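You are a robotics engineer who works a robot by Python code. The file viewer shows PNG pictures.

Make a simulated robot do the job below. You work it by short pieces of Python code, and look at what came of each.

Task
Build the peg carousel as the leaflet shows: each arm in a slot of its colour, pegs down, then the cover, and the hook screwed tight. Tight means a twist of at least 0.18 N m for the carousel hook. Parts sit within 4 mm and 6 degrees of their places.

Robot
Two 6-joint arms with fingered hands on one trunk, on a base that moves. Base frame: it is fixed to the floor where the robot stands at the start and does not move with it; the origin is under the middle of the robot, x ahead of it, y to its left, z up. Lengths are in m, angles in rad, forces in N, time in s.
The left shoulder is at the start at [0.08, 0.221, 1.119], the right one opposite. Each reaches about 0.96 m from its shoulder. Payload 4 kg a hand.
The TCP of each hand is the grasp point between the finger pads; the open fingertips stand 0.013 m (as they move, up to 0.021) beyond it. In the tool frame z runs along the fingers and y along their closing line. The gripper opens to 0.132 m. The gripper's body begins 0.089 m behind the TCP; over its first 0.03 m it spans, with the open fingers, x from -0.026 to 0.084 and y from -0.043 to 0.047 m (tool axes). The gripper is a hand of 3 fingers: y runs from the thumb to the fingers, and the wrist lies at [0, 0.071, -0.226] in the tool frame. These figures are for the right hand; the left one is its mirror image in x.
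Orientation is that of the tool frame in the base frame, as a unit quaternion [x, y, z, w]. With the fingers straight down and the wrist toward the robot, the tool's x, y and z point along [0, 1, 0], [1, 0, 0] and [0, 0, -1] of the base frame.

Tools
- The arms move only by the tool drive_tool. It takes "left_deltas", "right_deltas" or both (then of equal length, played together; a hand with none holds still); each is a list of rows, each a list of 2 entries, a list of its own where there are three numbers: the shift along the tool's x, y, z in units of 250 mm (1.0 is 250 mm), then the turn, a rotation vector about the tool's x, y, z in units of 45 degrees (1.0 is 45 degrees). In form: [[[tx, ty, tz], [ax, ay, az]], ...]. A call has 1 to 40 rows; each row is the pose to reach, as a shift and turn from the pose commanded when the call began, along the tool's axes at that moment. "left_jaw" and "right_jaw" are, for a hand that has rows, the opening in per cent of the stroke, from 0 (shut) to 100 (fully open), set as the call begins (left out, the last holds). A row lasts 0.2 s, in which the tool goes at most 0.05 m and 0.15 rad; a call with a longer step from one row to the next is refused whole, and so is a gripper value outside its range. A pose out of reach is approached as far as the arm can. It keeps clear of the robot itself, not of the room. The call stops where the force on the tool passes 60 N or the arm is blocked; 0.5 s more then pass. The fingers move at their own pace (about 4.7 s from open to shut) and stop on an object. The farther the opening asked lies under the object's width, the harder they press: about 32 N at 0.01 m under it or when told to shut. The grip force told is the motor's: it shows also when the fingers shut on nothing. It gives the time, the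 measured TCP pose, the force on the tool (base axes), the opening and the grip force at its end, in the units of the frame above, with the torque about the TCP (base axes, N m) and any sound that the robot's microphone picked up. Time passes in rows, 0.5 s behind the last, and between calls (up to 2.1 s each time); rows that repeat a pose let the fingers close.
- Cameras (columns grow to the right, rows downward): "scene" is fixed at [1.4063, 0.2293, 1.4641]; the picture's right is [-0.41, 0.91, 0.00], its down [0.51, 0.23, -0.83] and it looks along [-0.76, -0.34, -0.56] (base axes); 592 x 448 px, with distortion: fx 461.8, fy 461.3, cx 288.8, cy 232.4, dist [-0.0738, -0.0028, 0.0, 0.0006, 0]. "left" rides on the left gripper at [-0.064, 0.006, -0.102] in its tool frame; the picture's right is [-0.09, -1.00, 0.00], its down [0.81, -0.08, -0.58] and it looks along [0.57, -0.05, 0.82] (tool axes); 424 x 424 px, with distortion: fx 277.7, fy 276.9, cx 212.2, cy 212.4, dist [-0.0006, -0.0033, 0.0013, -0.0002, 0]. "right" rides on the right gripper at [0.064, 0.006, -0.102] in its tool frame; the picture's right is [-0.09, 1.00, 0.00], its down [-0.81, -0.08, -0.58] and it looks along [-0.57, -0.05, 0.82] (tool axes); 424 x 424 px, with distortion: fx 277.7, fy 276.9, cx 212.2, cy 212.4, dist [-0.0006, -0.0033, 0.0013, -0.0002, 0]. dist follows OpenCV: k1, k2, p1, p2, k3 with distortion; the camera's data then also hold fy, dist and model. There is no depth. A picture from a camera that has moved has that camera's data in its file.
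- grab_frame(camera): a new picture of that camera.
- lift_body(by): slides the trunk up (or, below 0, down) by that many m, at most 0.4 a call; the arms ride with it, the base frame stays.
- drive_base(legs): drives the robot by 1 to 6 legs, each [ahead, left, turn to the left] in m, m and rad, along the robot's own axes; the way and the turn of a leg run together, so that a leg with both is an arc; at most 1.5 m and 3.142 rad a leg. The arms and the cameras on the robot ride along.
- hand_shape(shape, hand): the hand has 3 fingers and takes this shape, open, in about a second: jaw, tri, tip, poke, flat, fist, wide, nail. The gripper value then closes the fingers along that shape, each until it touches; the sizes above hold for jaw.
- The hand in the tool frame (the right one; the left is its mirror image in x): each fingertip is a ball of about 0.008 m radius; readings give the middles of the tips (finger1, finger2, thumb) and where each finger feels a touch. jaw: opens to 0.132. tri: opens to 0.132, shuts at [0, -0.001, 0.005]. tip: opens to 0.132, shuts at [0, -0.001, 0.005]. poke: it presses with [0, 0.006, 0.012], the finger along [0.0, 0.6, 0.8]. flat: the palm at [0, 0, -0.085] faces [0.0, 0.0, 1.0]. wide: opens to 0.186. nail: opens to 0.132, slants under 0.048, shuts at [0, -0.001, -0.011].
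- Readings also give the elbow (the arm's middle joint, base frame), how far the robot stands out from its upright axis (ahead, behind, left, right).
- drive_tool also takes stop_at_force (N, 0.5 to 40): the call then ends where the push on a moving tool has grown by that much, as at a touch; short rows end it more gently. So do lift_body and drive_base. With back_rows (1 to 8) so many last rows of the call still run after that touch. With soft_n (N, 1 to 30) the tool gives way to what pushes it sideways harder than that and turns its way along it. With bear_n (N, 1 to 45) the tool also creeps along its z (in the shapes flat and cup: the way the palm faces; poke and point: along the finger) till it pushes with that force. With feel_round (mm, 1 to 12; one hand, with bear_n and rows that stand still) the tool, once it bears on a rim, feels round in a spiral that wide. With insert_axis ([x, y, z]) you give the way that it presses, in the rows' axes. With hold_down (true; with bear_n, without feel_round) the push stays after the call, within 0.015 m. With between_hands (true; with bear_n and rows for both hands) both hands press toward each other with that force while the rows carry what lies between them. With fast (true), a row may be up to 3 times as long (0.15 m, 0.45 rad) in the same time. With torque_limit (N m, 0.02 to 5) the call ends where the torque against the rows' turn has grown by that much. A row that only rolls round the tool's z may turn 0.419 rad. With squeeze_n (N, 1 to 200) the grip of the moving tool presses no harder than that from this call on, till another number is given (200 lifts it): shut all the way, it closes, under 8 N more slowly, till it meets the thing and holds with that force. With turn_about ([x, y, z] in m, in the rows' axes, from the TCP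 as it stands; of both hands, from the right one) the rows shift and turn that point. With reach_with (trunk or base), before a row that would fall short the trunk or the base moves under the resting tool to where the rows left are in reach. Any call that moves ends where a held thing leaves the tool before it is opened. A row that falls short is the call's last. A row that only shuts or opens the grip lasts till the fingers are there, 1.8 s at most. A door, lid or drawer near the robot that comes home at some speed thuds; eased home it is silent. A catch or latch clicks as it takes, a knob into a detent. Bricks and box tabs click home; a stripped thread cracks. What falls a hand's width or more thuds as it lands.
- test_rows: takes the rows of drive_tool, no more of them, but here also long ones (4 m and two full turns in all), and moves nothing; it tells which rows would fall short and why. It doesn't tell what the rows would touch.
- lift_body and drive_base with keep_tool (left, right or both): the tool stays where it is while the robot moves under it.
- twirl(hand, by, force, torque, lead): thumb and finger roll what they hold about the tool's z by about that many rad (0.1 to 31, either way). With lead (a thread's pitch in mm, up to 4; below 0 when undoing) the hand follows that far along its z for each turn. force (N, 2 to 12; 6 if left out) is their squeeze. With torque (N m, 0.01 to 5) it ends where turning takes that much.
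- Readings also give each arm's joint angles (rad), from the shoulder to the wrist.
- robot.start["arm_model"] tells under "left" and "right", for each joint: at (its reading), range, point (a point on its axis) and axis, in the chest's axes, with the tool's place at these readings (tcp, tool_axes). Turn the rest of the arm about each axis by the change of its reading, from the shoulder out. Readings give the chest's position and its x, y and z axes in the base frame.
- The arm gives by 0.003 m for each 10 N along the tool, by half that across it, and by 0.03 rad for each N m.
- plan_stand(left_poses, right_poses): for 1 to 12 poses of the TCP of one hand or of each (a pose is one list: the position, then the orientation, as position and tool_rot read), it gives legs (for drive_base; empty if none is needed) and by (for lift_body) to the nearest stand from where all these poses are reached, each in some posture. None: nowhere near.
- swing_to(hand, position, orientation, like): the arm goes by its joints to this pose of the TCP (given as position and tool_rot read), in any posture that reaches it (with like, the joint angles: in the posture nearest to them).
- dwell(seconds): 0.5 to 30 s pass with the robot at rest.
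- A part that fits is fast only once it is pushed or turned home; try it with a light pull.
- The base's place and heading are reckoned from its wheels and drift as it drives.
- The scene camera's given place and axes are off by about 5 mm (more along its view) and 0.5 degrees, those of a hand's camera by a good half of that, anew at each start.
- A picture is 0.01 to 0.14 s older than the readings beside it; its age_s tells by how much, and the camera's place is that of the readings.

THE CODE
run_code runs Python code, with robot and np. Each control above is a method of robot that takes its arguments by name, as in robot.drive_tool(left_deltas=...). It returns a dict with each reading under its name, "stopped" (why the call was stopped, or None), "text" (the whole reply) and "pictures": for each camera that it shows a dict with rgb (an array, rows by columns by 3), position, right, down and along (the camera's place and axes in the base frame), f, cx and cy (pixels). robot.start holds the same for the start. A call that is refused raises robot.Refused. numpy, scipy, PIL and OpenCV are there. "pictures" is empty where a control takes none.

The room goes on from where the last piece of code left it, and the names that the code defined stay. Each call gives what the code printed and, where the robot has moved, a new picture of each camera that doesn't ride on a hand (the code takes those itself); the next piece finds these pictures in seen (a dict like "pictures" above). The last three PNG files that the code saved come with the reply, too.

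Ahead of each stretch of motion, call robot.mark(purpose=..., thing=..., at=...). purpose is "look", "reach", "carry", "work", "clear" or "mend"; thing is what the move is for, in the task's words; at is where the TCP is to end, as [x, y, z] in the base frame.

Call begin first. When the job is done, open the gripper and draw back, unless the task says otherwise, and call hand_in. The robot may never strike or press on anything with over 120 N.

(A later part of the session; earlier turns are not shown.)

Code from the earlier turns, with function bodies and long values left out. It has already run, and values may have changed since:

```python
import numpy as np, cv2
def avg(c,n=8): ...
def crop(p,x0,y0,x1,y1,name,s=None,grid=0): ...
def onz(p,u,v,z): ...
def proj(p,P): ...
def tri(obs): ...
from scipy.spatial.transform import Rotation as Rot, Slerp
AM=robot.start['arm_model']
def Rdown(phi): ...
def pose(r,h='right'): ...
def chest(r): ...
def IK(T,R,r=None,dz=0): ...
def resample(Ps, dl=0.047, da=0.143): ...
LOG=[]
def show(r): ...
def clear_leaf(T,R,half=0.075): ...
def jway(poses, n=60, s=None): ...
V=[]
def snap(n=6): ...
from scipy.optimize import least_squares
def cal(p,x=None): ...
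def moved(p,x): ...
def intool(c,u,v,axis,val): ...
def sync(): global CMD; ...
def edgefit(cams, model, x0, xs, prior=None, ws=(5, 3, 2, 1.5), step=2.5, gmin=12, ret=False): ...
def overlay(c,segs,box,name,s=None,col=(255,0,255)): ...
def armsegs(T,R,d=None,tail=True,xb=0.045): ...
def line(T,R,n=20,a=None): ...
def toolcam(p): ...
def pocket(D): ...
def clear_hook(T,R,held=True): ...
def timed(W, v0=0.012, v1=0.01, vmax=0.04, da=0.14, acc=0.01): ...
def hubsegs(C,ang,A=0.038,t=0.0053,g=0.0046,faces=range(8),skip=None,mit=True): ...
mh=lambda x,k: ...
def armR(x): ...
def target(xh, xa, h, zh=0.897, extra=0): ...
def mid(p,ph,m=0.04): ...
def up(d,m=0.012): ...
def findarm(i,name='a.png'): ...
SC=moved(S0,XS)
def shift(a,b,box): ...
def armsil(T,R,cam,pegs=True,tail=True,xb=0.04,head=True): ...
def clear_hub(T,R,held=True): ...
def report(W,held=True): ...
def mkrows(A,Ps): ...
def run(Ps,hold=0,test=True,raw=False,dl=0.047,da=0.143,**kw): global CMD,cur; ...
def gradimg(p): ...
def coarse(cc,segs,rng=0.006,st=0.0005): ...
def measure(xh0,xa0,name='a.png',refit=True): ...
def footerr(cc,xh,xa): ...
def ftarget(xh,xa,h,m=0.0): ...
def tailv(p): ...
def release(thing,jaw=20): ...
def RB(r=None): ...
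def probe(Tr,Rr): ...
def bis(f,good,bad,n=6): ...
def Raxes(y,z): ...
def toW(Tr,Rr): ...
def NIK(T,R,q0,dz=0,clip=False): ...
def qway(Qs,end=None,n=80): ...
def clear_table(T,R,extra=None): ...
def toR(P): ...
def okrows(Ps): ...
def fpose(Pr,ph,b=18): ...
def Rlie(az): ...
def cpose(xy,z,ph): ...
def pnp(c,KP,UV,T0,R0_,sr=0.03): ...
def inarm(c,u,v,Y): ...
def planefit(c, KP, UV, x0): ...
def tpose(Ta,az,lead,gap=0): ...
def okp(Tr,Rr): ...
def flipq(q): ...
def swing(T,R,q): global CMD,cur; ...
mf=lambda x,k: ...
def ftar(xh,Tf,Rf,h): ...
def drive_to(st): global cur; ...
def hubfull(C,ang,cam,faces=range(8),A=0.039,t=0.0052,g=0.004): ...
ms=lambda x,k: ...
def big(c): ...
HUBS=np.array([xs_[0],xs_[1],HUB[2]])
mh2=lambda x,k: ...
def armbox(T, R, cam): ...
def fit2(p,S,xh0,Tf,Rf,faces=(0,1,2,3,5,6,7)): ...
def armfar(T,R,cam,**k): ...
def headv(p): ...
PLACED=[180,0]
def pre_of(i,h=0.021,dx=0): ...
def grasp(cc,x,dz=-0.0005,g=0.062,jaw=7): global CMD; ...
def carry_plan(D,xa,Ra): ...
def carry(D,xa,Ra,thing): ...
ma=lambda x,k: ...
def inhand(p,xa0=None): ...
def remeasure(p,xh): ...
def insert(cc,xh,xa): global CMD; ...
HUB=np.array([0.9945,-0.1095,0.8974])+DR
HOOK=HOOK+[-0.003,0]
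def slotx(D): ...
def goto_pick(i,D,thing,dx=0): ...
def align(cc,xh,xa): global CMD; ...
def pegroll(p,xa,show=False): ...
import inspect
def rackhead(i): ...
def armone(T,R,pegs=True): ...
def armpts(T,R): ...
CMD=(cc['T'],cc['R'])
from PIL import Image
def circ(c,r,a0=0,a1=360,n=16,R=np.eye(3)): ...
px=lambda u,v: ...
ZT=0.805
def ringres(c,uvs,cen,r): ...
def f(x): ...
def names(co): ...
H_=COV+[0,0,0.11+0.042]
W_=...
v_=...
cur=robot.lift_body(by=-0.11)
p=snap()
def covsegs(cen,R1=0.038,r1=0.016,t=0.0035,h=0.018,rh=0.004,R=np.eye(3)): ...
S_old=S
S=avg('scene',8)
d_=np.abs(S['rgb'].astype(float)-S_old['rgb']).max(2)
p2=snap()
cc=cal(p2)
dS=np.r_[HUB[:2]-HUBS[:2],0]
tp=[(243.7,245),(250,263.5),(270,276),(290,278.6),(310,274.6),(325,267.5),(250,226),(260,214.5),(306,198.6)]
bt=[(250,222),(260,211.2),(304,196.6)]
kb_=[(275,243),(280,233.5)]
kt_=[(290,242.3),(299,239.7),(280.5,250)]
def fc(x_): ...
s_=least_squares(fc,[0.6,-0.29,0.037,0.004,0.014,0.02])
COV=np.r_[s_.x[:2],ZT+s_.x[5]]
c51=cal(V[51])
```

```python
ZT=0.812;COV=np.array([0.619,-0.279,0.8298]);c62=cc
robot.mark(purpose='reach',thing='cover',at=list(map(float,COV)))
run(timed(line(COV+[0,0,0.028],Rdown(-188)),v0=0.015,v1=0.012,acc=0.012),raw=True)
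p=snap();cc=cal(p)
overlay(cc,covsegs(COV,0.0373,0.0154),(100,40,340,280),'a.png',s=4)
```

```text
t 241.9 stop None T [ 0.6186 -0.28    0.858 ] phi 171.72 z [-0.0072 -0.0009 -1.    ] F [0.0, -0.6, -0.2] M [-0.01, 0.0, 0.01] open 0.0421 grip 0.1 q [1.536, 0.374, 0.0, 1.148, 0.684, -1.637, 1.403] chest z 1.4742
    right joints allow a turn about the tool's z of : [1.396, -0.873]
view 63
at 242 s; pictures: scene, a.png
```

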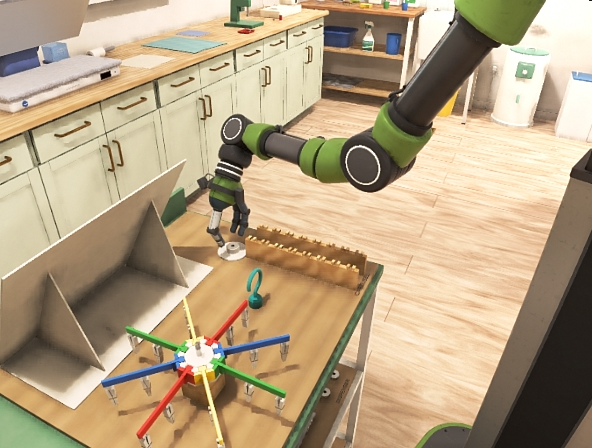

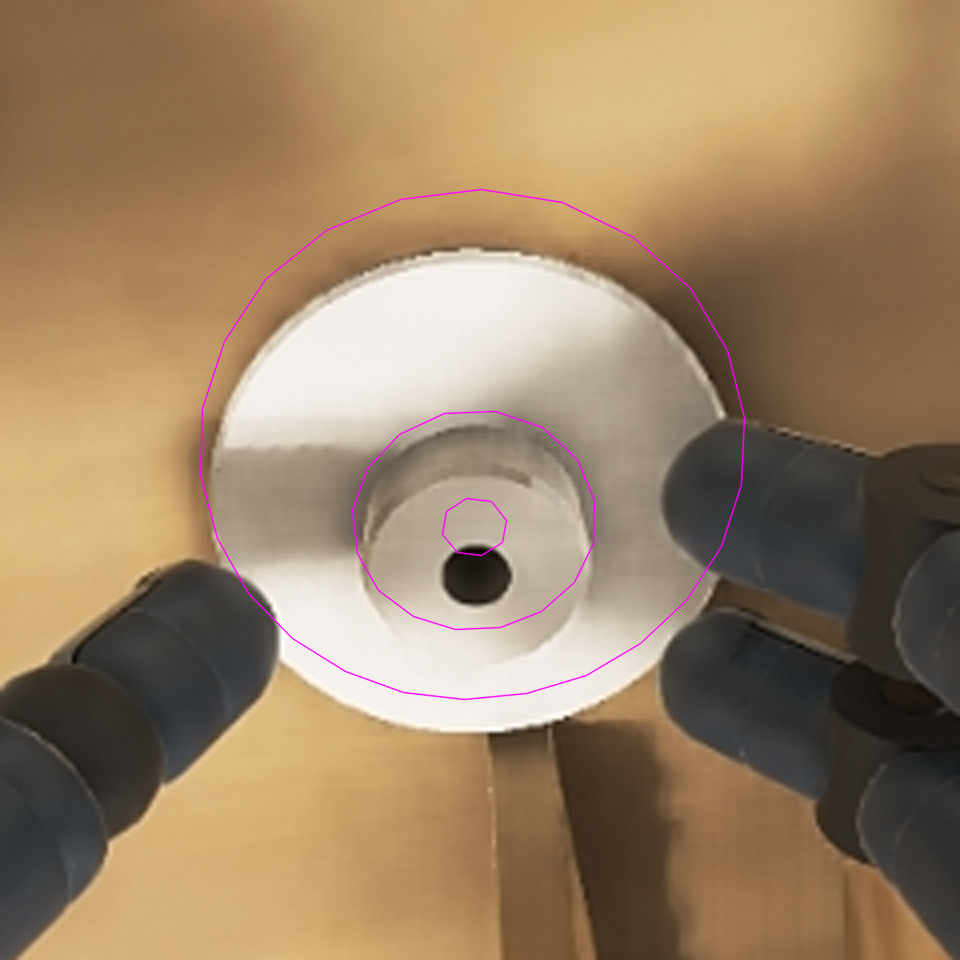

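```python
c63=cc
P4=lambda u,v:(100+(u+.5)/4-.5,40+(v+.5)/4-.5)
print(tri([(c62,300.3,257.7),(c63,*P4(477,575))]))
print('comb foot',tri([(c62,324.5,272.8),(c63,*P4(487,722))]))
for z_ in (0.815,0.82,0.825,0.83):print(z_,onz(c62,300.3,257.7,z_),onz(c63,*P4(477,575),z_),onz(c63,*P4(550,722),z_-0.018))
Image.fromarray(cv2.resize(p['rgb'].astype(np.uint8),None,fx=2,fy=2,interpolation=cv2.INTER_CUBIC)).save('b.png')
S=avg('scene',8);crop(S,195,215,275,275,'c.png',grid=10)
```

```text
(array([ 0.6224, -0.2693,  0.8218]), [0.0021, 0.0021])
comb foot (array([ 0.6263, -0.2357,  0.8132]), [0.0002, 0.0002])
0.815 [ 0.6269 -0.2646  0.815 ] [ 0.6217 -0.2638  0.815 ] [ 0.6176 -0.2212  0.797 ]
0.82 [ 0.6245 -0.2694  0.82  ] [ 0.6212 -0.2666  0.82  ] [ 0.6173 -0.2249  0.802 ]
0.825 [ 0.622  -0.2742  0.825 ] [ 0.6207 -0.2693  0.825 ] [ 0.6169 -0.2287  0.807 ]
0.83 [ 0.6196 -0.2791  0.83  ] [ 0.6201 -0.2721  0.83  ] [ 0.6166 -0.2324  0.812 ]
at 242 s; pictures: b.png, c.png
```

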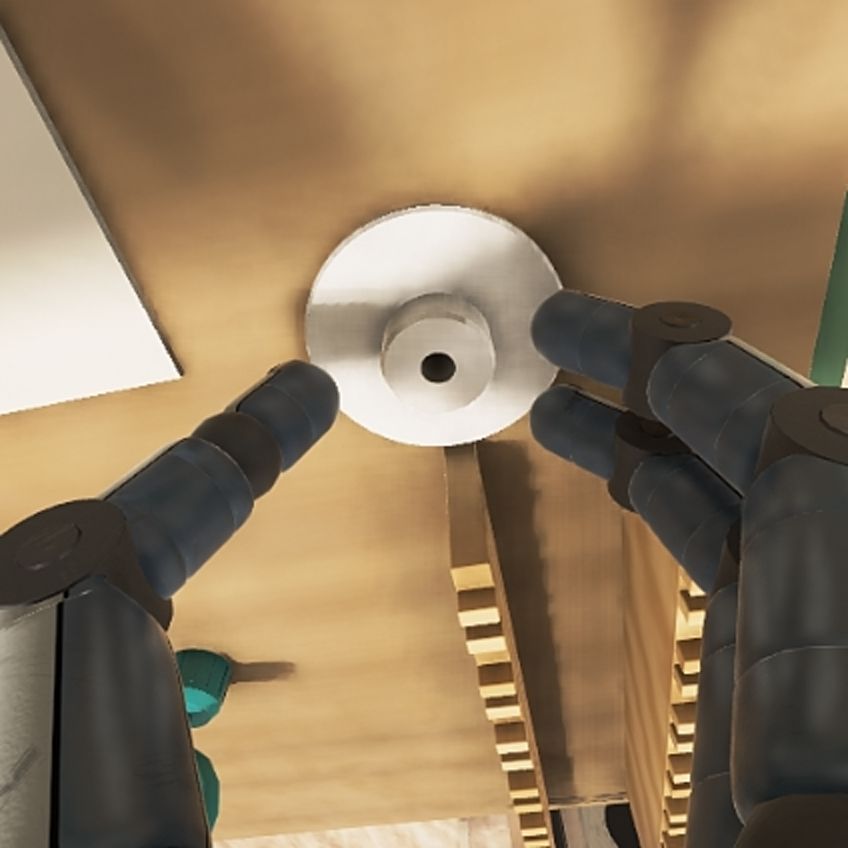

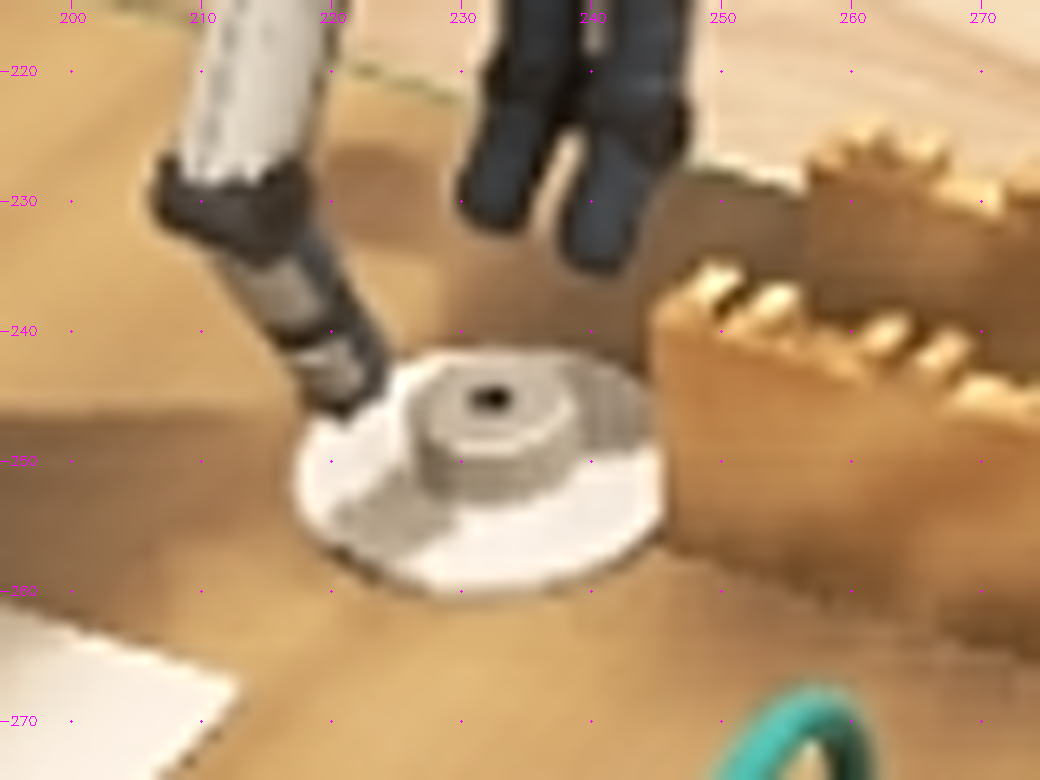

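```python
p=snap();cc=cal(p)
def holec(p,u,v,r=14,th=None):
    g=p['rgb'].astype(float).mean(2);u0,v0=int(round(u)),int(round(v));w=g[v0-r:v0+r+1,u0-r:u0+r+1]
    hi_=np.percentile(w,70);lo_=np.percentile(w,8);m_=np.clip((hi_-0.25*(hi_-lo_)-w)/(0.35*(hi_-lo_)),0,1);yy,xx=np.mgrid[-r:r+1,-r:r+1]
    return u0+(m_*xx).sum()/m_.sum(),v0+(m_*yy).sum()/m_.sum(),np.sqrt(m_.sum()/np.pi)
print(holec(V[61],300,258,10),holec(V[62],300,258,10))
print(holec(V[63],219,183),holec(V[64],219,183))
u_,v_,_=holec(V[64],219,183);COV=onz(cc,u_,v_,0.8305);print(COV)
def covm(x_,k):
    cen=x_[:3];az=np.degrees(np.arctan2(*(cc['position']-cen)[[1,0]]))
    return circ(cen,x_[7],n=8)+circ(cen-[0,0,x_[6]],x_[3],az-70,az+70,10)+circ(cen-[0,0,x_[6]-x_[5]],x_[3],az+140,az+220,6)+circ(cen-[0,0,x_[6]-x_[5]],x_[4],az-80,az+80,8)+circ(cen-[0,0,0.0005],x_[4],az+100,az+260,8)
xc=edgefit([cc],covm,np.r_[COV,0.037,0.015,0.0034,0.0178,0.0045],[.003,.003,.0002,.002,.002,.0005,.002,.001],ws=(3,2,1.5));print(xc)
overlay(cc,covm(xc,0),(130,80,310,240),'a.png',s=5)
```

```text
view 64
(np.float64(301.2915902520066), np.float64(256.54824282241594), np.float64(6.088501167415013)) (np.float64(301.2902133725333), np.float64(256.5498240456145), np.float64(6.092677587194817))
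(np.float64(218.62972141047214), np.float64(183.3623001166362), np.float64(8.154948136534841)) (np.float64(218.62939071932576), np.float64(183.36397391876838), np.float64(8.15397810842139))
[ 0.6202 -0.2724  0.8305]
fit n 144 rms px 0.28
[ 0.6202 -0.2724  0.8305  0.0371  0.0148  0.002   0.0166  0.0046]
at 242 s; pictures: a.png
```

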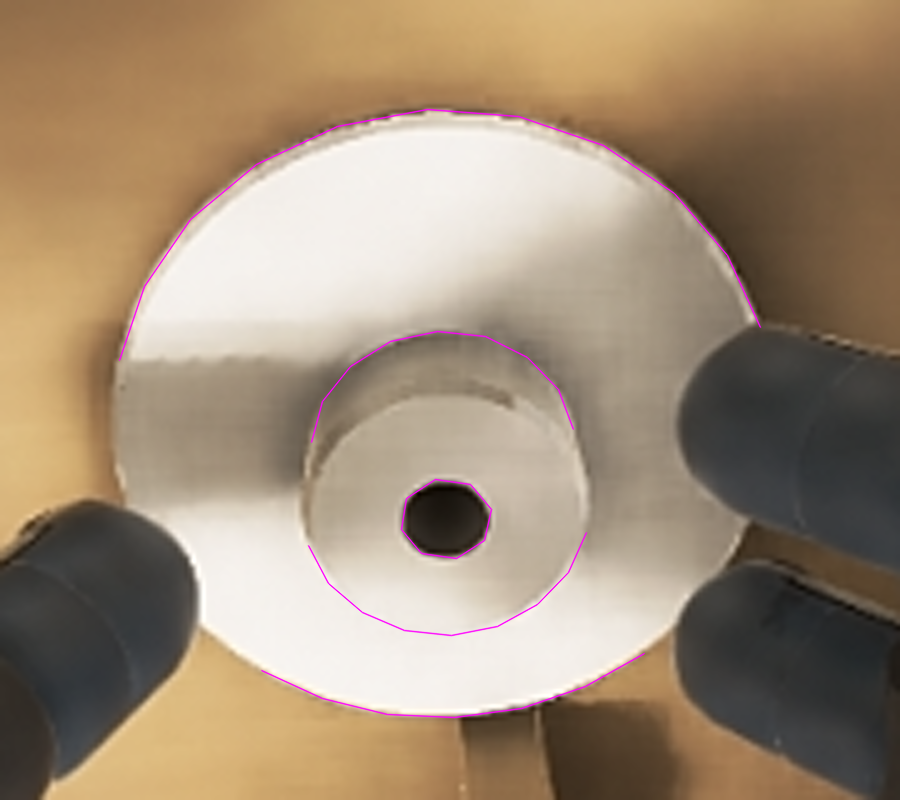

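```python
COV=onz(cc,u_,v_,0.8295);CMD=(cc['T'],cc['R']);Rc=Rdown(-188);Gc=COV-Rc@[0,0.0012,0]
robot.mark(purpose='reach',thing='cover',at=list(map(float,Gc)))
run([(Gc+[0,0,h]+(CMD[0]-Gc)*[w,w,0],Rc) for h,w in ((0.024,.55),(0.019,.2),(0.014,0),(0.009,0),(0.005,0),(0.002,0),(0,0),(-0.0015,0),(-0.003,0),(-0.0045,0),(-0.006,0),(-0.0075,0))],raw=True,stop_at_force=2.5)
p=snap();cc=cal(p);overlay(cc,covm(np.r_[COV,xc[3:]],0),(100,60,340,300),'a.png',s=4);print(cur['right_fingertips'],cc['T'])
```

```text
t 244.2 stop stopped in row 9 (right hand): the force on the tool changed by as much as was asked; the commanded pose now lies on the row's line, as far along as the tool got T [ 0.623  -0.2701  0.8297] phi 172.13 z [ 0.0002  0.0028 -1.    ] F [-0.2, -0.6, 0.5] M [-0.01, 0.04, -0.01] open 0.0426 grip 0.1 q [1.538, 0.37, 0.0, 1.073, 0.686, -1.59, 1.351] chest z 1.4742
    right_touch : [None, [-0.0089, 0.0282, 0.0137], None]
    right joints allow a turn about the tool's z of : [1.396, -4.538]
    stopped in row 9 (right hand) : the force on the tool changed by as much as was asked; the commanded pose now lies on the row's line, as far along as the tool got
view 65
[[0.012, 0.0293, 0.0051], [-0.0117, 0.0297, 0.0049], [0.0005, -0.0295, 0.0039]] [ 0.6231 -0.2728  0.8301]
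at 244 s; pictures: scene, a.png
```

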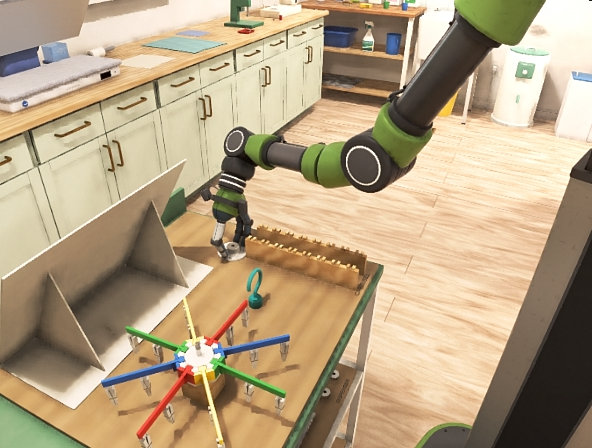

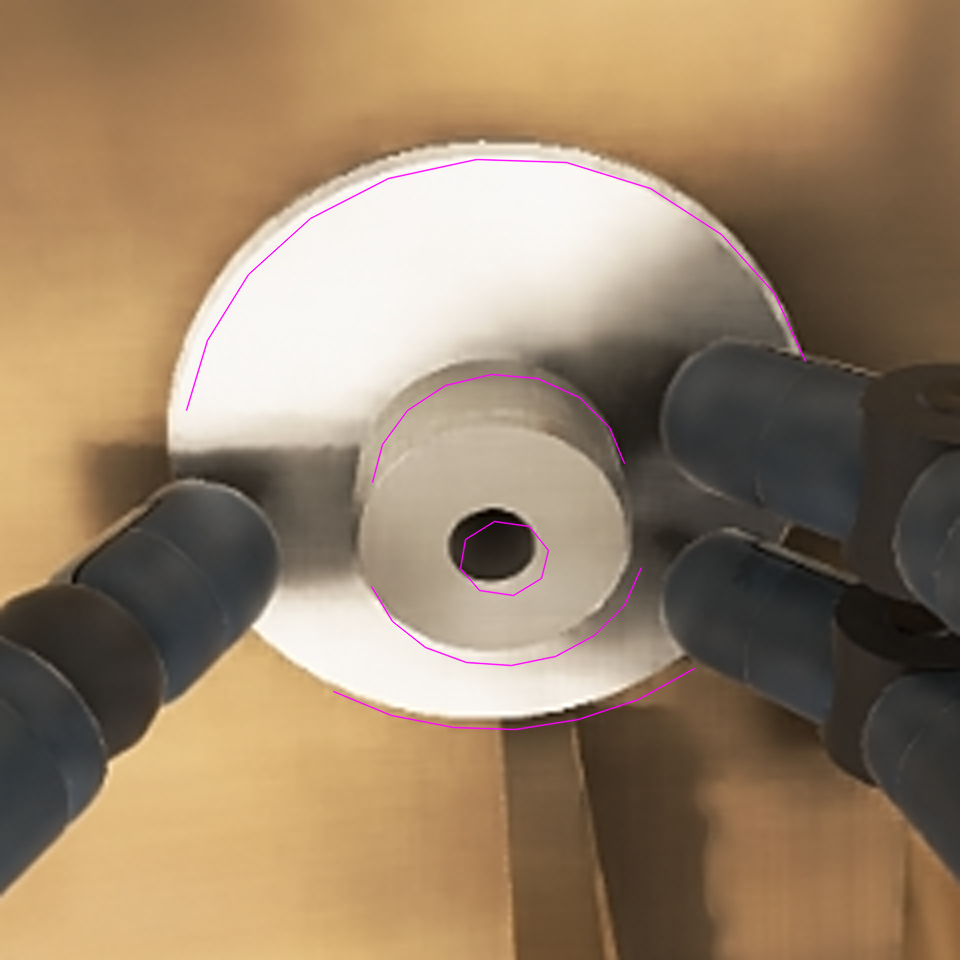

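```python
ct=toolcam(p);u_,v_,_=holec(p,222.6,195.6,16);k_=onz(ct,u_,v_,-0.001);print('knob in tool',k_)
CMD=pose(cur);d_=np.r_[k_[0],k_[1]-0.0014,-0.0007];d_[:2]=np.clip(d_[:2],-.002,.002)
run([(CMD[0]+CMD[1]@d_,CMD[1])],raw=True,hold=2,right_jaw=0,squeeze_n=10,test=False);print(cur['right_fingertips'])
p=snap();crop(p,100,60,340,300,'a.png',s=4)
```

```text
knob in tool [ 0.0023  0.0018 -0.001 ]
t 245.3 stop None T [ 0.6216 -0.2724  0.8318] phi 172.13 z [ 0.0002  0.0028 -1.    ] F [-0.3, -0.6, 0.2] M [-0.02, -0.01, 0.02] open 0.0235 grip 7.1 q [1.538, 0.377, 0.0, 1.066, 0.686, -1.588, 1.351] chest z 1.4742
    left_mean force : [-0.07, 0.07, -0.28]
    right_mean force : [-0.29, -0.23, 0.44]
    right_touch : [[0.0082, 0.0135, 0.0054], [-0.0076, 0.015, 0.0049], [-0.0009, -0.0128, 0.0034]]
    right joints allow a turn about the tool's z of : [1.396, -4.538]
[[0.0117, 0.0198, 0.0049], [-0.012, 0.0202, 0.0048], [0.0002, -0.0211, 0.0042]]
view 66
at 245 s; pictures: scene, a.png
```

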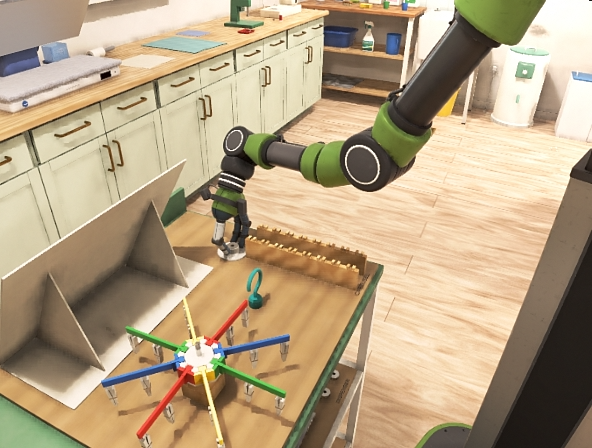

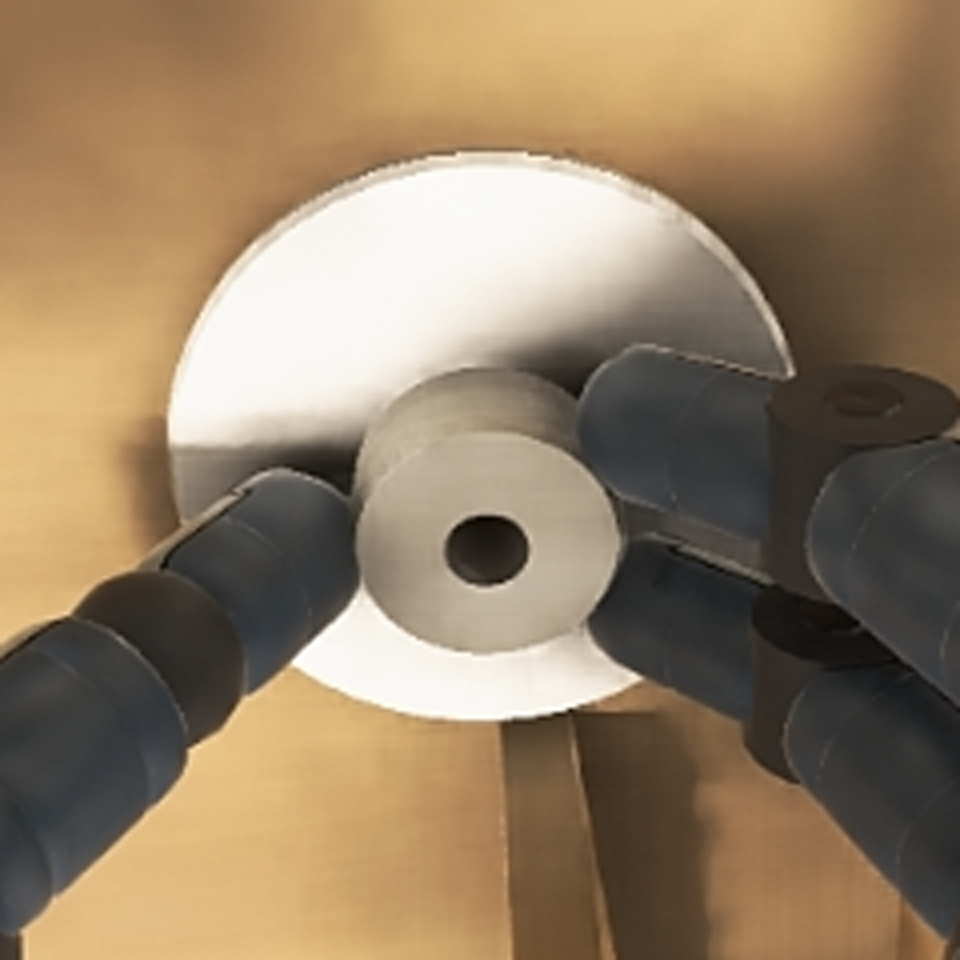

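```python
Hk=np.array([HOOK[0],HOOK[1],0.855]);cand=[]
for i,p_ in enumerate(V):
    c_v=cal(p_);d_=Hk-c_v['position']
    if d_@c_v['along']>0:
        uv=proj(c_v,Hk[None])[0]
        if 0<uv[0]<424 and 0<uv[1]<424:print(i,uv.round(),np.linalg.norm(d_).round(3),c_v['position']);cand.append((i,uv))
ims=[]
for i,uv in cand:
    uv=uv.round().astype(int);pad=np.pad(V[i]['rgb'],((70,70),(70,70),(0,0))).astype(np.uint8)
    im=cv2.resize(pad[uv[1]:uv[1]+140,uv[0]+10:uv[0]+130],None,fx=1.6,fy=1.6).copy();cv2.putText(im,str(i),(3,18),0,.6,(255,0,255),2);ims.append(im)
while len(ims)%6:ims.append(0*ims[0])
Image.fromarray(np.vstack([np.hstack(ims[i:i+6]) for i in range(0,len(ims),6)])).save('a.png')
```

```text
4 [258. 280.] 0.273 [ 0.9714 -0.0935  1.0266]
5 [266. 291.] 0.265 [ 0.9705 -0.102   1.0163]
6 [273. 317.] 0.249 [ 0.9693 -0.1053  0.9926]
8 [103. 422.] 0.183 [ 0.6711 -0.0372  0.9753]
36 [212. 201.] 0.16 [ 0.6603 -0.1171  0.9753]
37 [ 39. 270.] 0.262 [ 0.9617 -0.1332  1.0264]
38 [ 45. 268.] 0.258 [ 0.9619 -0.1324  1.0201]
39 [ 43. 269.] 0.258 [ 0.9623 -0.1332  1.0192]
40 [ 25. 296.] 0.242 [ 0.9617 -0.135   0.9943]
42 [210. 217.] 0.18 [ 0.6565 -0.2205  0.9739]
61 [286. 417.] 0.36 [ 0.5541 -0.4089  0.965 ]
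62 [286. 417.] 0.36 [ 0.5541 -0.4089  0.965 ]
63 [ 81. 381.] 0.277 [ 0.6068 -0.3424  0.9582]
64 [ 81. 381.] 0.277 [ 0.6068 -0.3424  0.9582]
65 [ 64. 416.] 0.261 [ 0.6107 -0.3358  0.93  ]
66 [ 63. 415.] 0.264 [ 0.6086 -0.3375  0.9313]
at 245 s; pictures: a.png
```

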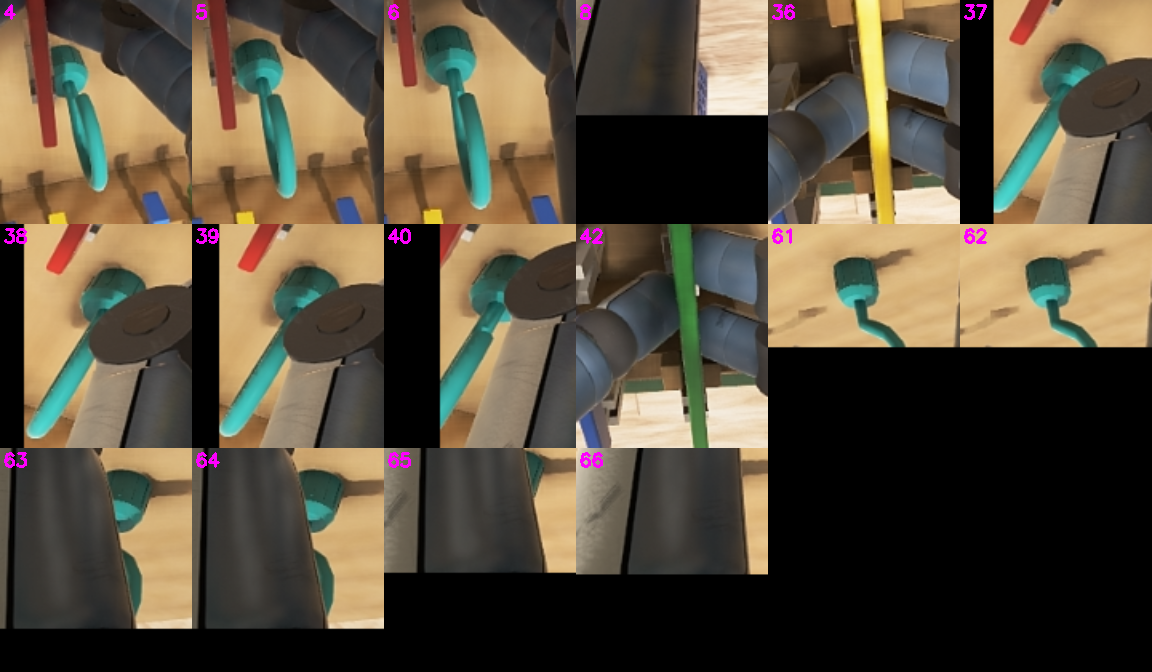

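```python
crop(V[6],225,250,305,390,'a.png',s=8,grid=10)
crop(V[62],255,360,325,424,'b.png',s=14,grid=5)
S=avg('scene',10);crop(S,235,262,275,314,'c.png',s=20,grid=5)
```

```text
at 245 s; pictures: a.png, b.png, c.png
```

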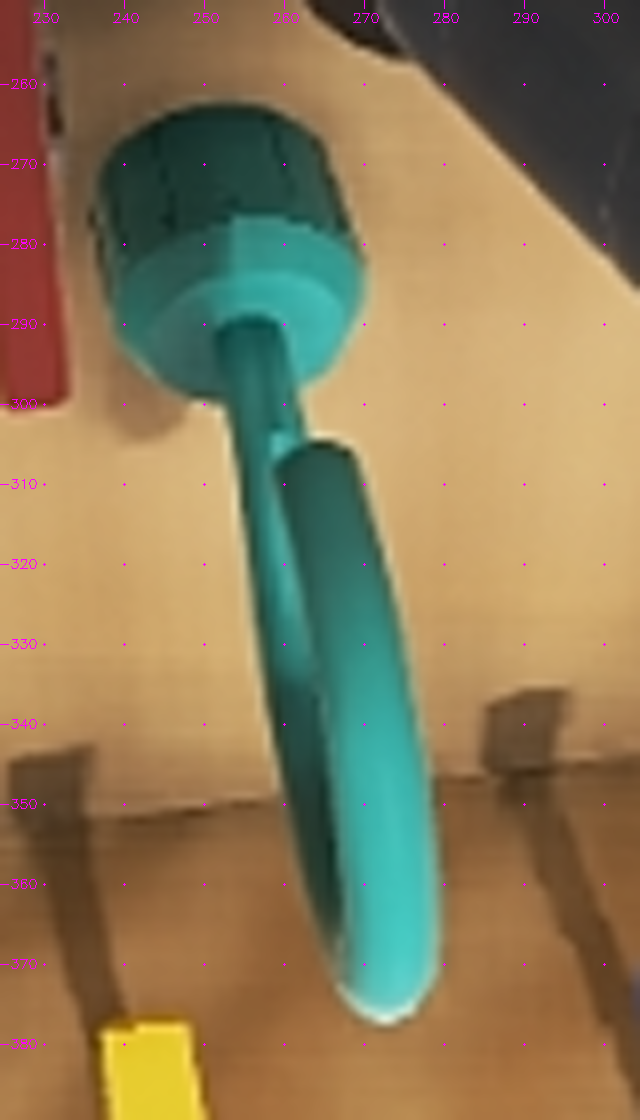

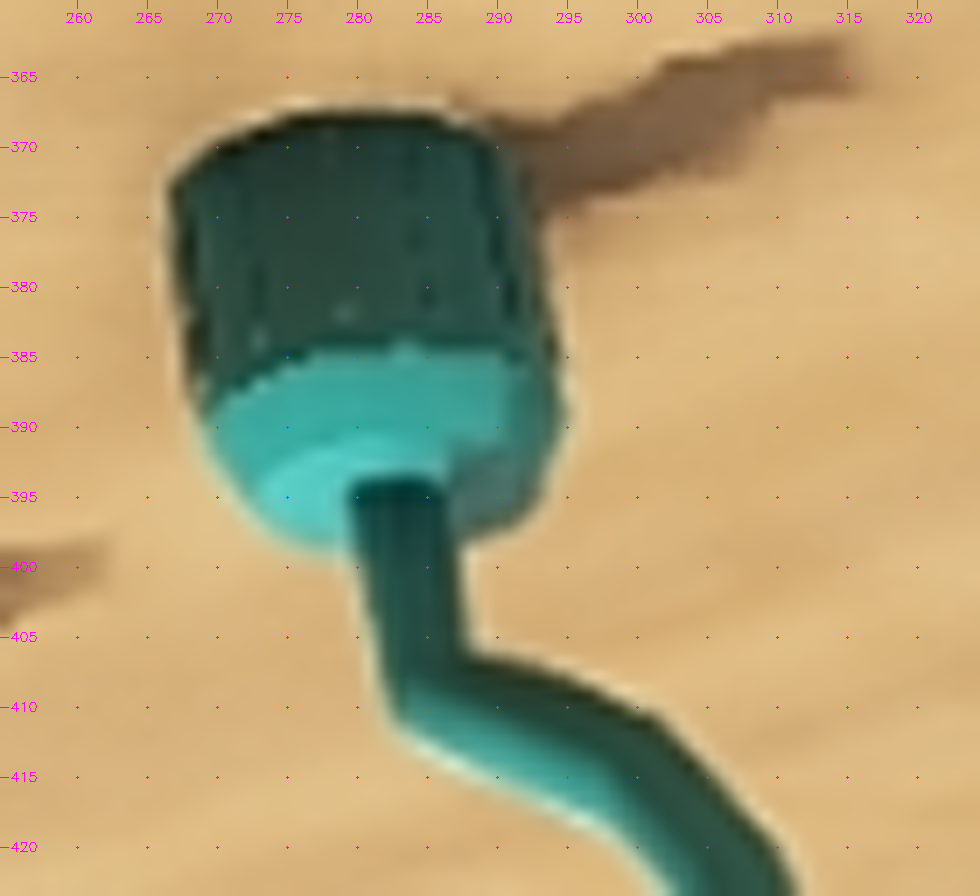

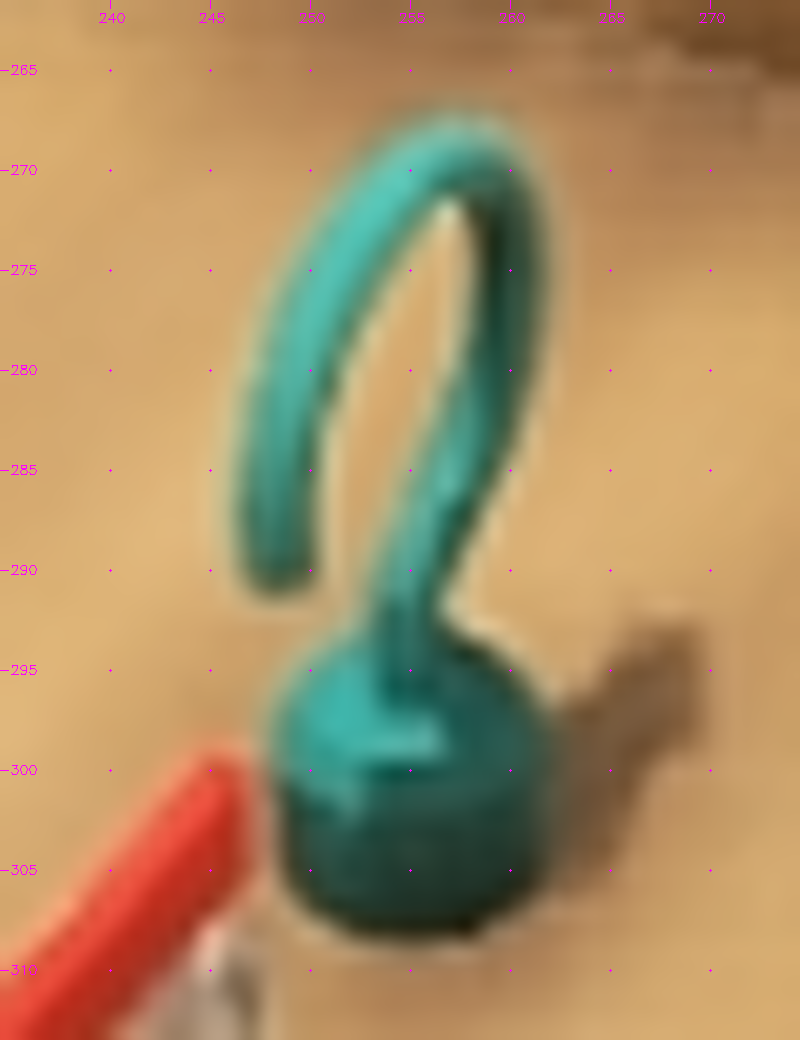

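```python
c6=cal(V[6]);c39=cal(V[39]);SCc=dict(SC,position=np.array(SC['position'])+dS)
print('stem foot',tri([(c6,255,291),(c62,282.8,395)]),tri([(c6,255,291),(c62,282.8,395),(SCc,254.7,296)]))
SF=tri([(c6,255,291),(c62,282.8,395)])[0]
def fn(x_):
    zb,zs,rn=x_[2:5]
    return np.r_[ringres(c6,[(252,262.3),(242,265.5),(262,265.5)],np.r_[x_[:2],zb],rn),ringres(c62,[(280,367.2),(270,370),(289,369)],np.r_[x_[:2],zb],rn),
      ringres(c6,[(254,276.8),(243,280.8),(267,279),(239,288),(269.8,285)],np.r_[x_[:2],zs],rn),ringres(c62,[(280,384.5),(272,387),(290,384.8),(269,390),(295,389)],np.r_[x_[:2],zs],rn),(x_[:2]-SF[:2])*2000]
s_=least_squares(fn,[*SF[:2],0.81,0.83,0.014]);print(s_.x,s_.fun.round(1));xn=s_.x
def loop(x_,n=100,a0=-35,a1=235):
    a=np.radians(np.linspace(a0,a1,n));e_=np.array([np.cos(x_[0]),np.sin(x_[0]),0]);return np.r_[xn[:2],x_[1]]+x_[2]*(np.outer(np.cos(a),e_)+np.outer(np.sin(a),[0,0,1]))
sh=proj(SCc,SF[None])[0]-[254.7,296]
obs_=[(c6,[(264,308),(268.5,325),(272.5,345),(274.3,360),(272.5,371.5),(261.5,335),(264.5,352)],0),(c62,[(300,414.5),(307,423.5)],0),(SCc,[(248.3,289),(248.6,282),(251,275),(254,271),(257,269.2),(259.8,273),(259.6,280)],sh)]
def fl(x_):
    r_=[]
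    for c_v,U,o_ in obs_:
        uv=proj(c_v,loop(x_,1500));r_+=[np.linalg.norm(uv-np.array(u)-o_,axis=1).min() for u in U]
    return r_
s_=least_squares(fl,[0,0.88,0.024]);print(np.degrees(s_.x[0]),s_.x[1:],s_.fun.round(1));xl=s_.x
print('wire r',np.linalg.norm(onz(c62,279.3,394.5,SF[2])-onz(c62,286.3,394.5,SF[2]))/2,'top above nut bottom',xl[1]+xl[2]+0.004-xn[2])
```

```text
stem foot (array([ 0.7699, -0.1285,  0.831 ]), [0.0005, 0.0005]) (array([ 0.7676, -0.1336,  0.8339]), [0.0064, 0.0014, 0.0069])
[ 0.7692 -0.1288  0.8079  0.8256  0.0137] [-1.1 -0.8 -1.2  0.6  0.5  0.2 -1.1 -0.  -0.   0.5  0.2 -0.1  0.5  0.2  1.5  0.2 -1.5 -0.7]
-2.10623112095843 [0.8724 0.0244] [0.9 0.7 0.1 0.3 0.5 0.9 1.1 0.4 0.5 0.3 0.3 0.3 0.6 0.8 0.1 0.6]
wire r 0.003860722064561468 top above nut bottom 0.09298881626819966
at 245 s; pictures: none, as the robot has not moved
```

```python
c_c,C_c=chest(cur);Sh=c_c+C_c@np.array(AM['right']['point'][1]);eh=(HUB-Sh)*[1,1,0];print(Sh,np.linalg.norm(eh));eh/=np.linalg.norm(eh)
for dz in (0.11,0.06,0.0):
  for back in (-0.05,0,0.02,0.03,0.04,0.05,0.06,0.08,0.1,0.12):
    out=[]
    for z_ in (0.932,0.943):
        Q=[IK(np.r_[HUB[:2],z_]+back*eh,Rdown(ph),dz=dz) for ph in range(120,-226,-5)]
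        ok=''.join('.' if q is None else ('#' if q[5]>-1.99 and abs(q[6])<2.98 else 'x') for q in Q)
        out.append(ok+' q4min %.2f m6 %.2f'%(min(q[3] for q in Q if q is not None),min(q[5]+2.007 for q in Q if q is not None)))
    print(dz,back,out[0],'|',out[1][-20:])
```

```text
[0.7077 0.2194 1.4742] 0.44106271420481263
0.11 -0.05 ########################xxxxxxxxxxxxxxxxxxxxx########################x q4min 1.24 m6 -0.17 |  q4min 1.28 m6 -0.20
0.11 0 ##########################xxxxxxxxxxxxxxxxx##########################x q4min 1.00 m6 -0.09 |  q4min 1.05 m6 -0.13
0.11 0.02 ############################xxxxxxxxxxxxx############################x q4min 0.87 m6 -0.04 |  q4min 0.93 m6 -0.09
0.11 0.03 ##############################xxxxxxxxxx#############################x q4min 0.80 m6 -0.02 |  q4min 0.87 m6 -0.06
0.11 0.04 ##################################x##################################x q4min 0.72 m6 0.02 |  q4min 0.79 m6 -0.03
0.11 0.05 #####################################################################x q4min 0.63 m6 0.06 | x q4min 0.71 m6 0.00
0.11 0.06 #####################################################################x q4min 0.50 m6 0.12 | x q4min 0.61 m6 0.05
0.11 0.08 ############################.............############################x q4min 0.27 m6 0.27 | x q4min 0.30 m6 0.19
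0.11 0.1 #######################.......................#######################x q4min 0.31 m6 0.42 | x q4min 0.29 m6 0.35
0.11 0.12 ###################...............................#################### q4min 0.38 m6 0.58 | x q4min 0.30 m6 0.50
0.06 -0.05 #####################xxxxxxxxxxxxxxxxxxxxxxxxxxx#####################x q4min 1.41 m6 -0.32 |  q4min 1.44 m6 -0.35
0.06 0 ######################xxxxxxxxxxxxxxxxxxxxxxxxx######################x q4min 1.20 m6 -0.26 |  q4min 1.23 m6 -0.29
0.06 0.02 #######################xxxxxxxxxxxxxxxxxxxxxxx#######################x q4min 1.10 m6 -0.22 |  q4min 1.14 m6 -0.26
0.06 0.03 #######################xxxxxxxxxxxxxxxxxxxxxxx#######################x q4min 1.04 m6 -0.20 |  q4min 1.08 m6 -0.24
0.06 0.04 ########################xxxxxxxxxxxxxxxxxxxxxx#######################x q4min 0.98 m6 -0.18 |  q4min 1.03 m6 -0.22
0.06 0.05 ########################xxxxxxxxxxxxxxxxxxxxx########################x q4min 0.92 m6 -0.15 |  q4min 0.97 m6 -0.19
0.06 0.06 #########################xxxxxxxxxxxxxxxxxxx#########################x q4min 0.85 m6 -0.12 |  q4min 0.90 m6 -0.17
0.06 0.08 ###########################xxxxxxxxxxxxxxx###########################x q4min 0.68 m6 -0.05 |  q4min 0.74 m6 -0.10
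0.06 0.1 #####################################################################x q4min 0.38 m6 0.08 | x q4min 0.51 m6 0.01
0.06 0.12 ##########################.................##########################x q4min 0.32 m6 0.24 | x q4min 0.29 m6 0.17
0.0 -0.05 ##################xxxxxxxxxxxxxxxxxxxxxxxxxxxxxxxxx##################x q4min 1.58 m6 -0.49 |  q4min 1.60 m6 -0.52
0.0 0 ###################xxxxxxxxxxxxxxxxxxxxxxxxxxxxxxx###################x q4min 1.38 m6 -0.43 |  q4min 1.41 m6 -0.46
0.0 0.02 ####################xxxxxxxxxxxxxxxxxxxxxxxxxxxxxx###################x q4min 1.29 m6 -0.40 |  q4min 1.32 m6 -0.43
0.0 0.03 ####################xxxxxxxxxxxxxxxxxxxxxxxxxxxxx####################x q4min 1.24 m6 -0.39 |  q4min 1.27 m6 -0.42
0.0 0.04 ####################xxxxxxxxxxxxxxxxxxxxxxxxxxxxx####################x q4min 1.19 m6 -0.37 |  q4min 1.22 m6 -0.40
0.0 0.05 ####################xxxxxxxxxxxxxxxxxxxxxxxxxxxxx####################x q4min 1.14 m6 -0.35 |  q4min 1.17 m6 -0.38
0.0 0.06 #####################xxxxxxxxxxxxxxxxxxxxxxxxxxx#####################x q4min 1.08 m6 -0.32 |  q4min 1.12 m6 -0.36
0.0 0.08 #####################xxxxxxxxxxxxxxxxxxxxxxxxxxx#####################x q4min 0.96 m6 -0.27 |  q4min 1.00 m6 -0.31
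0.0 0.1 ######################xxxxxxxxxxxxxxxxxxxxxxxxx######################x q4min 0.81 m6 -0.21 |  q4min 0.86 m6 -0.25
0.0 0.12 ########################xxxxxxxxxxxxxxxxxxxxx########################x q4min 0.61 m6 -0.12 |  q4min 0.67 m6 -0.16
at 245 s; pictures: none, as the robot has not moved
```

```python
HUBc=np.array([0.9857,-0.1207,0.8974])
robot.mark(purpose='carry',thing='cover',at=[0.9857,-0.1207,0.915])
run([(CMD[0]+[0,-0.0015,0.003],CMD[1]),(CMD[0]+[0,-0.005,0.010],CMD[1])],raw=True)
assert all(cur['right_touch'])
cur=robot.lift_body(by=0.111);LOG.append(cur);show(cur);sync()
assert all(cur['right_touch'])
p=snap();ct=toolcam(p)
CD=[0.0375,0.015,0.003,0.0172,0.0046]
def covt(x_,k=0):
    R_=Rot.from_rotvec([x_[3],x_[4],0]).as_matrix();n_=R_[:,2];cen=x_[:3];R1,r1,t_,h_,rh=x_[5:10] if len(x_)>5 else CD
    return circ(cen,rh,n=8,R=R_)+circ(cen+n_*(h_-0.0006),R1,-60,60,10,R_)+circ(cen+n_*(h_-t_+0.0005),R1,150,210,6,R_)+circ(cen+n_*(h_-t_),r1,-60,40,6,R_)+circ(cen+n_*0.0005,r1,140,240,6,R_)
u_,v_,_=holec(p,221.3,197,16);k_=onz(ct,u_,v_,-0.0003);print(k_)
xk=edgefit([ct],covt,np.r_[k_,0,0,CD],[.003,.003,.0007,.05,.05,.0005,.0003,.0003,.0007,.0005],ws=(4,3,2,1.5));print(xk[:3],np.degrees(xk[3:5]),xk[5:])
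ct0=toolcam(V[66]);xk0=edgefit([ct0],covt,np.r_[k_,0,0,CD],[.003,.003,.0007,.05,.05,.0005,.0003,.0003,.0007,.0005],ws=(4,3,2,1.5));print('on table',xk0[:3],np.degrees(xk0[3:5]),xk0[5:])
overlay(ct,covt(xk),(120,80,320,260),'a.png',s=5)
```

```text
t 246.3 stop None T [ 0.6212 -0.2784  0.8414] phi 172.13 z [ 0.0002  0.0028 -1.    ] F [-0.4, -0.3, -0.3] M [0.0, 0.01, 0.03] open 0.0236 grip 7.3 q [1.534, 0.386, 0.0, 1.082, 0.686, -1.607, 1.368] chest z 1.4742
    right_touch : [[0.0084, 0.014, 0.0049], [-0.0074, 0.0153, 0.0051], [-0.0004, -0.0125, 0.0047]]
    right joints allow a turn about the tool's z of : [1.396, -4.538]
t 248.3 stop None T [ 0.6229 -0.2794  0.9508] phi 172.13 z [ 0.0002  0.0028 -1.    ] F [-0.4, -0.5, 0.3] M [0.01, -0.02, -0.03] open 0.0236 grip 7.2 q [1.534, 0.386, 0.0, 1.08, 0.686, -1.606, 1.368] chest z 1.5851
    right_touch : [[0.0074, 0.0139, 0.0051], [-0.0073, 0.0152, 0.0051], [-0.0003, -0.0116, 0.0041]]
view 67
[ 0.0008  0.0019 -0.0003]
fit n 147 rms px 0.29
[0.0006 0.002  0.0002] [1.083  1.5412] [0.0371 0.0149 0.0028 0.0164 0.0046]
fit n 144 rms px 0.25
on table [0.0008 0.0012 0.0005] [0.0617 1.099 ] [0.0368 0.0149 0.0028 0.0162 0.0045]
at 248 s; pictures: scene, a.png
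```

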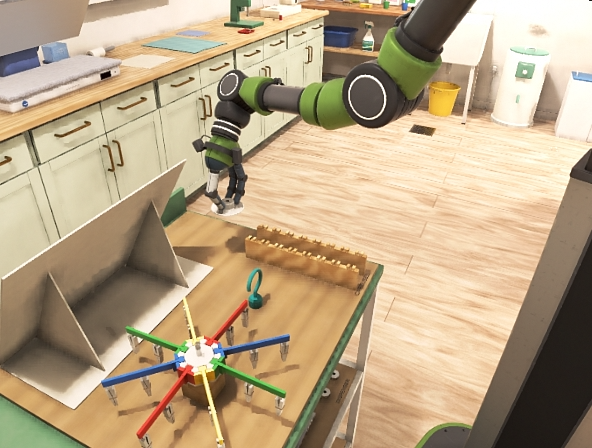

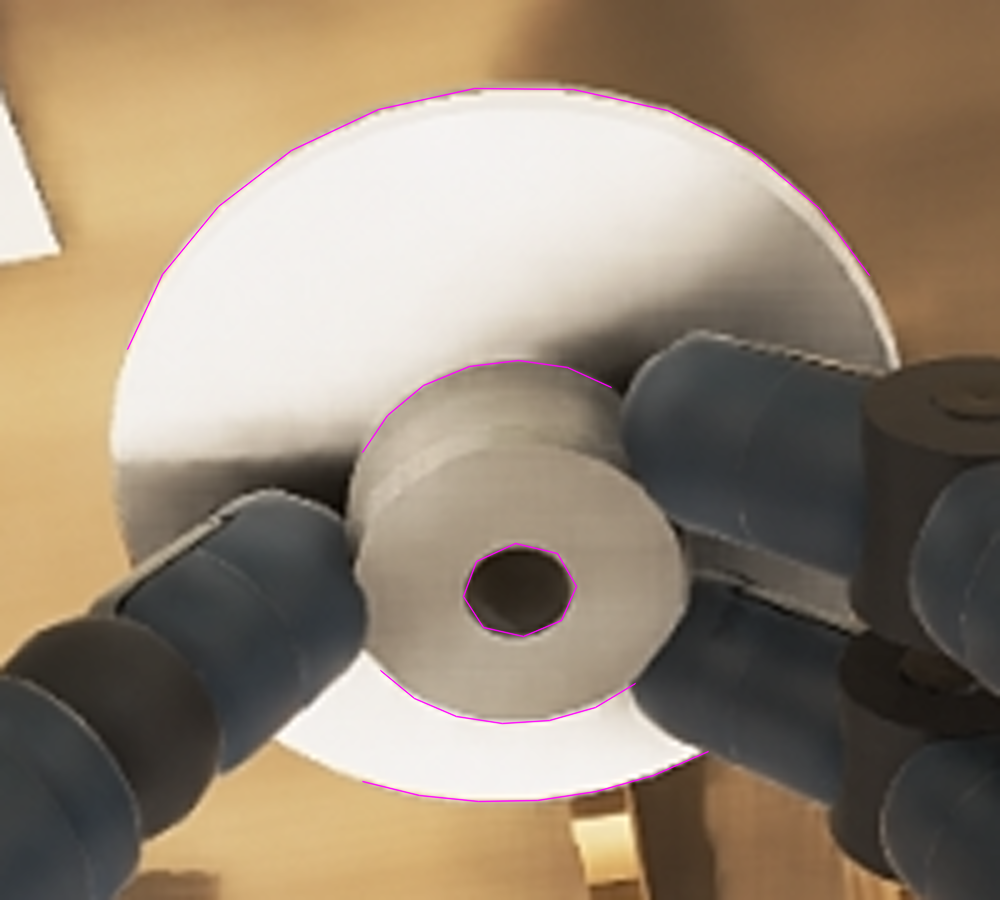

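```python
PHC=10.;Rk_=Rot.from_rotvec(np.radians([1.0,0.4,0])).as_matrix();footc=np.array([0.0006,0.002,0.0])+Rk_@[0,0,0.0172]
def ctarget(Hc,h,ph=PHC):
    R_=Rdown(ph)@Rk_.T;return np.array(Hc)+[0,0,h]-R_@footc,R_
Hexp=HUBc+Rdown(PHC)@[0.0013,-0.0016,0]
end=ctarget(Hexp,0.0345)
best=None
for z_ in (0.965,0.975):
  for y1 in (-0.21,-0.19):
    try:W_=jway([mid(np.array([0.66,y1,z_]),-150),mid(np.array([0.77,-0.15,z_+.005]),-95),mid(np.array([0.89,-0.125,z_+.005]),-40),mid(np.array([0.97,-0.1215,z_]),0),end],n=60)
    except Exception as e:print(e);continue
    rim=np.array([(0.0375*np.cos(a),0.0375*np.sin(a),0.0172) for a in np.linspace(0,6.28,16)])
    low=[(T_+rim@R_.T)[:,2].min() for T_,R_ in W_]
    print(z_,y1,min(clear_leaf(*p,0.02) for p in W_).round(3),np.round(low[::5],3),resample([CMD]+W_,0.04,0.14)[1],max(np.degrees(np.arccos(-R_[2,2])) for _,R_ in W_).round(1))
    if best is None:best=W_
print(okrows(timed(best,v0=0.012,v1=0.007,acc=0.008)))
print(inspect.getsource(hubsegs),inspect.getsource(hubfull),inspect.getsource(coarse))
```

```text
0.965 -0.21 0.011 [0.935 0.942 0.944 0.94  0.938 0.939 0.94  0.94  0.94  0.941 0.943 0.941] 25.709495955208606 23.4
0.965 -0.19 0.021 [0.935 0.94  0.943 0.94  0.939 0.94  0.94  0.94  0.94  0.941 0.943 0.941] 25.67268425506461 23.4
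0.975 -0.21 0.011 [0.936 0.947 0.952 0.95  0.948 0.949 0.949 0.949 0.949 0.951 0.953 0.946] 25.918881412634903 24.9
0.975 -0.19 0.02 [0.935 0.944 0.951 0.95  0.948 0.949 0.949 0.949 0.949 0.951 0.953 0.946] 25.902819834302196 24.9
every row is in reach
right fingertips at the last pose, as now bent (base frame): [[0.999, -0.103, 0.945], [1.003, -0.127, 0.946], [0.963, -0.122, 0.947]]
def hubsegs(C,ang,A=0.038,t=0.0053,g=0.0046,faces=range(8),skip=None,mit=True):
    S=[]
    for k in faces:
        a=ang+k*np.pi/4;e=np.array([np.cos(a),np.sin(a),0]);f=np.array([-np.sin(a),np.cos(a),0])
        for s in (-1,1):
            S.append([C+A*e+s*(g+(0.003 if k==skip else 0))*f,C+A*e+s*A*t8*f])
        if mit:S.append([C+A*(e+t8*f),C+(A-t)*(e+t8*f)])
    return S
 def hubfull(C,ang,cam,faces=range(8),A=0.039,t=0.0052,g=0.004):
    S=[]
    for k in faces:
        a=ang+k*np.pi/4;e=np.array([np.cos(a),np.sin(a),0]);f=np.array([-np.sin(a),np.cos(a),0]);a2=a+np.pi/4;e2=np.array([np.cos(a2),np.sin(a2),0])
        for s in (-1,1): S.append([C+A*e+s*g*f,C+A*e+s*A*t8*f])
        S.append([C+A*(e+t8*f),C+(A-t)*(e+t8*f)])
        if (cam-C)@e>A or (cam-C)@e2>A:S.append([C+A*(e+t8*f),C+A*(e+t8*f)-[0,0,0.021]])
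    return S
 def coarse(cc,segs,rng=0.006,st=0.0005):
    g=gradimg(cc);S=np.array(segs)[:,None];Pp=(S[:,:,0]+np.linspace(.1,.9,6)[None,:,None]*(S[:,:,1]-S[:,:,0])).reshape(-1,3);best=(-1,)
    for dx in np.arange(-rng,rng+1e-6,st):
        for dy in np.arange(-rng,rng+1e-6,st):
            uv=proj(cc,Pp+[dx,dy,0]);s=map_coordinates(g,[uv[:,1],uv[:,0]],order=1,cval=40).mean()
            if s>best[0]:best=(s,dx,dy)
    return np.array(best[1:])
at 248 s; pictures: scene
```

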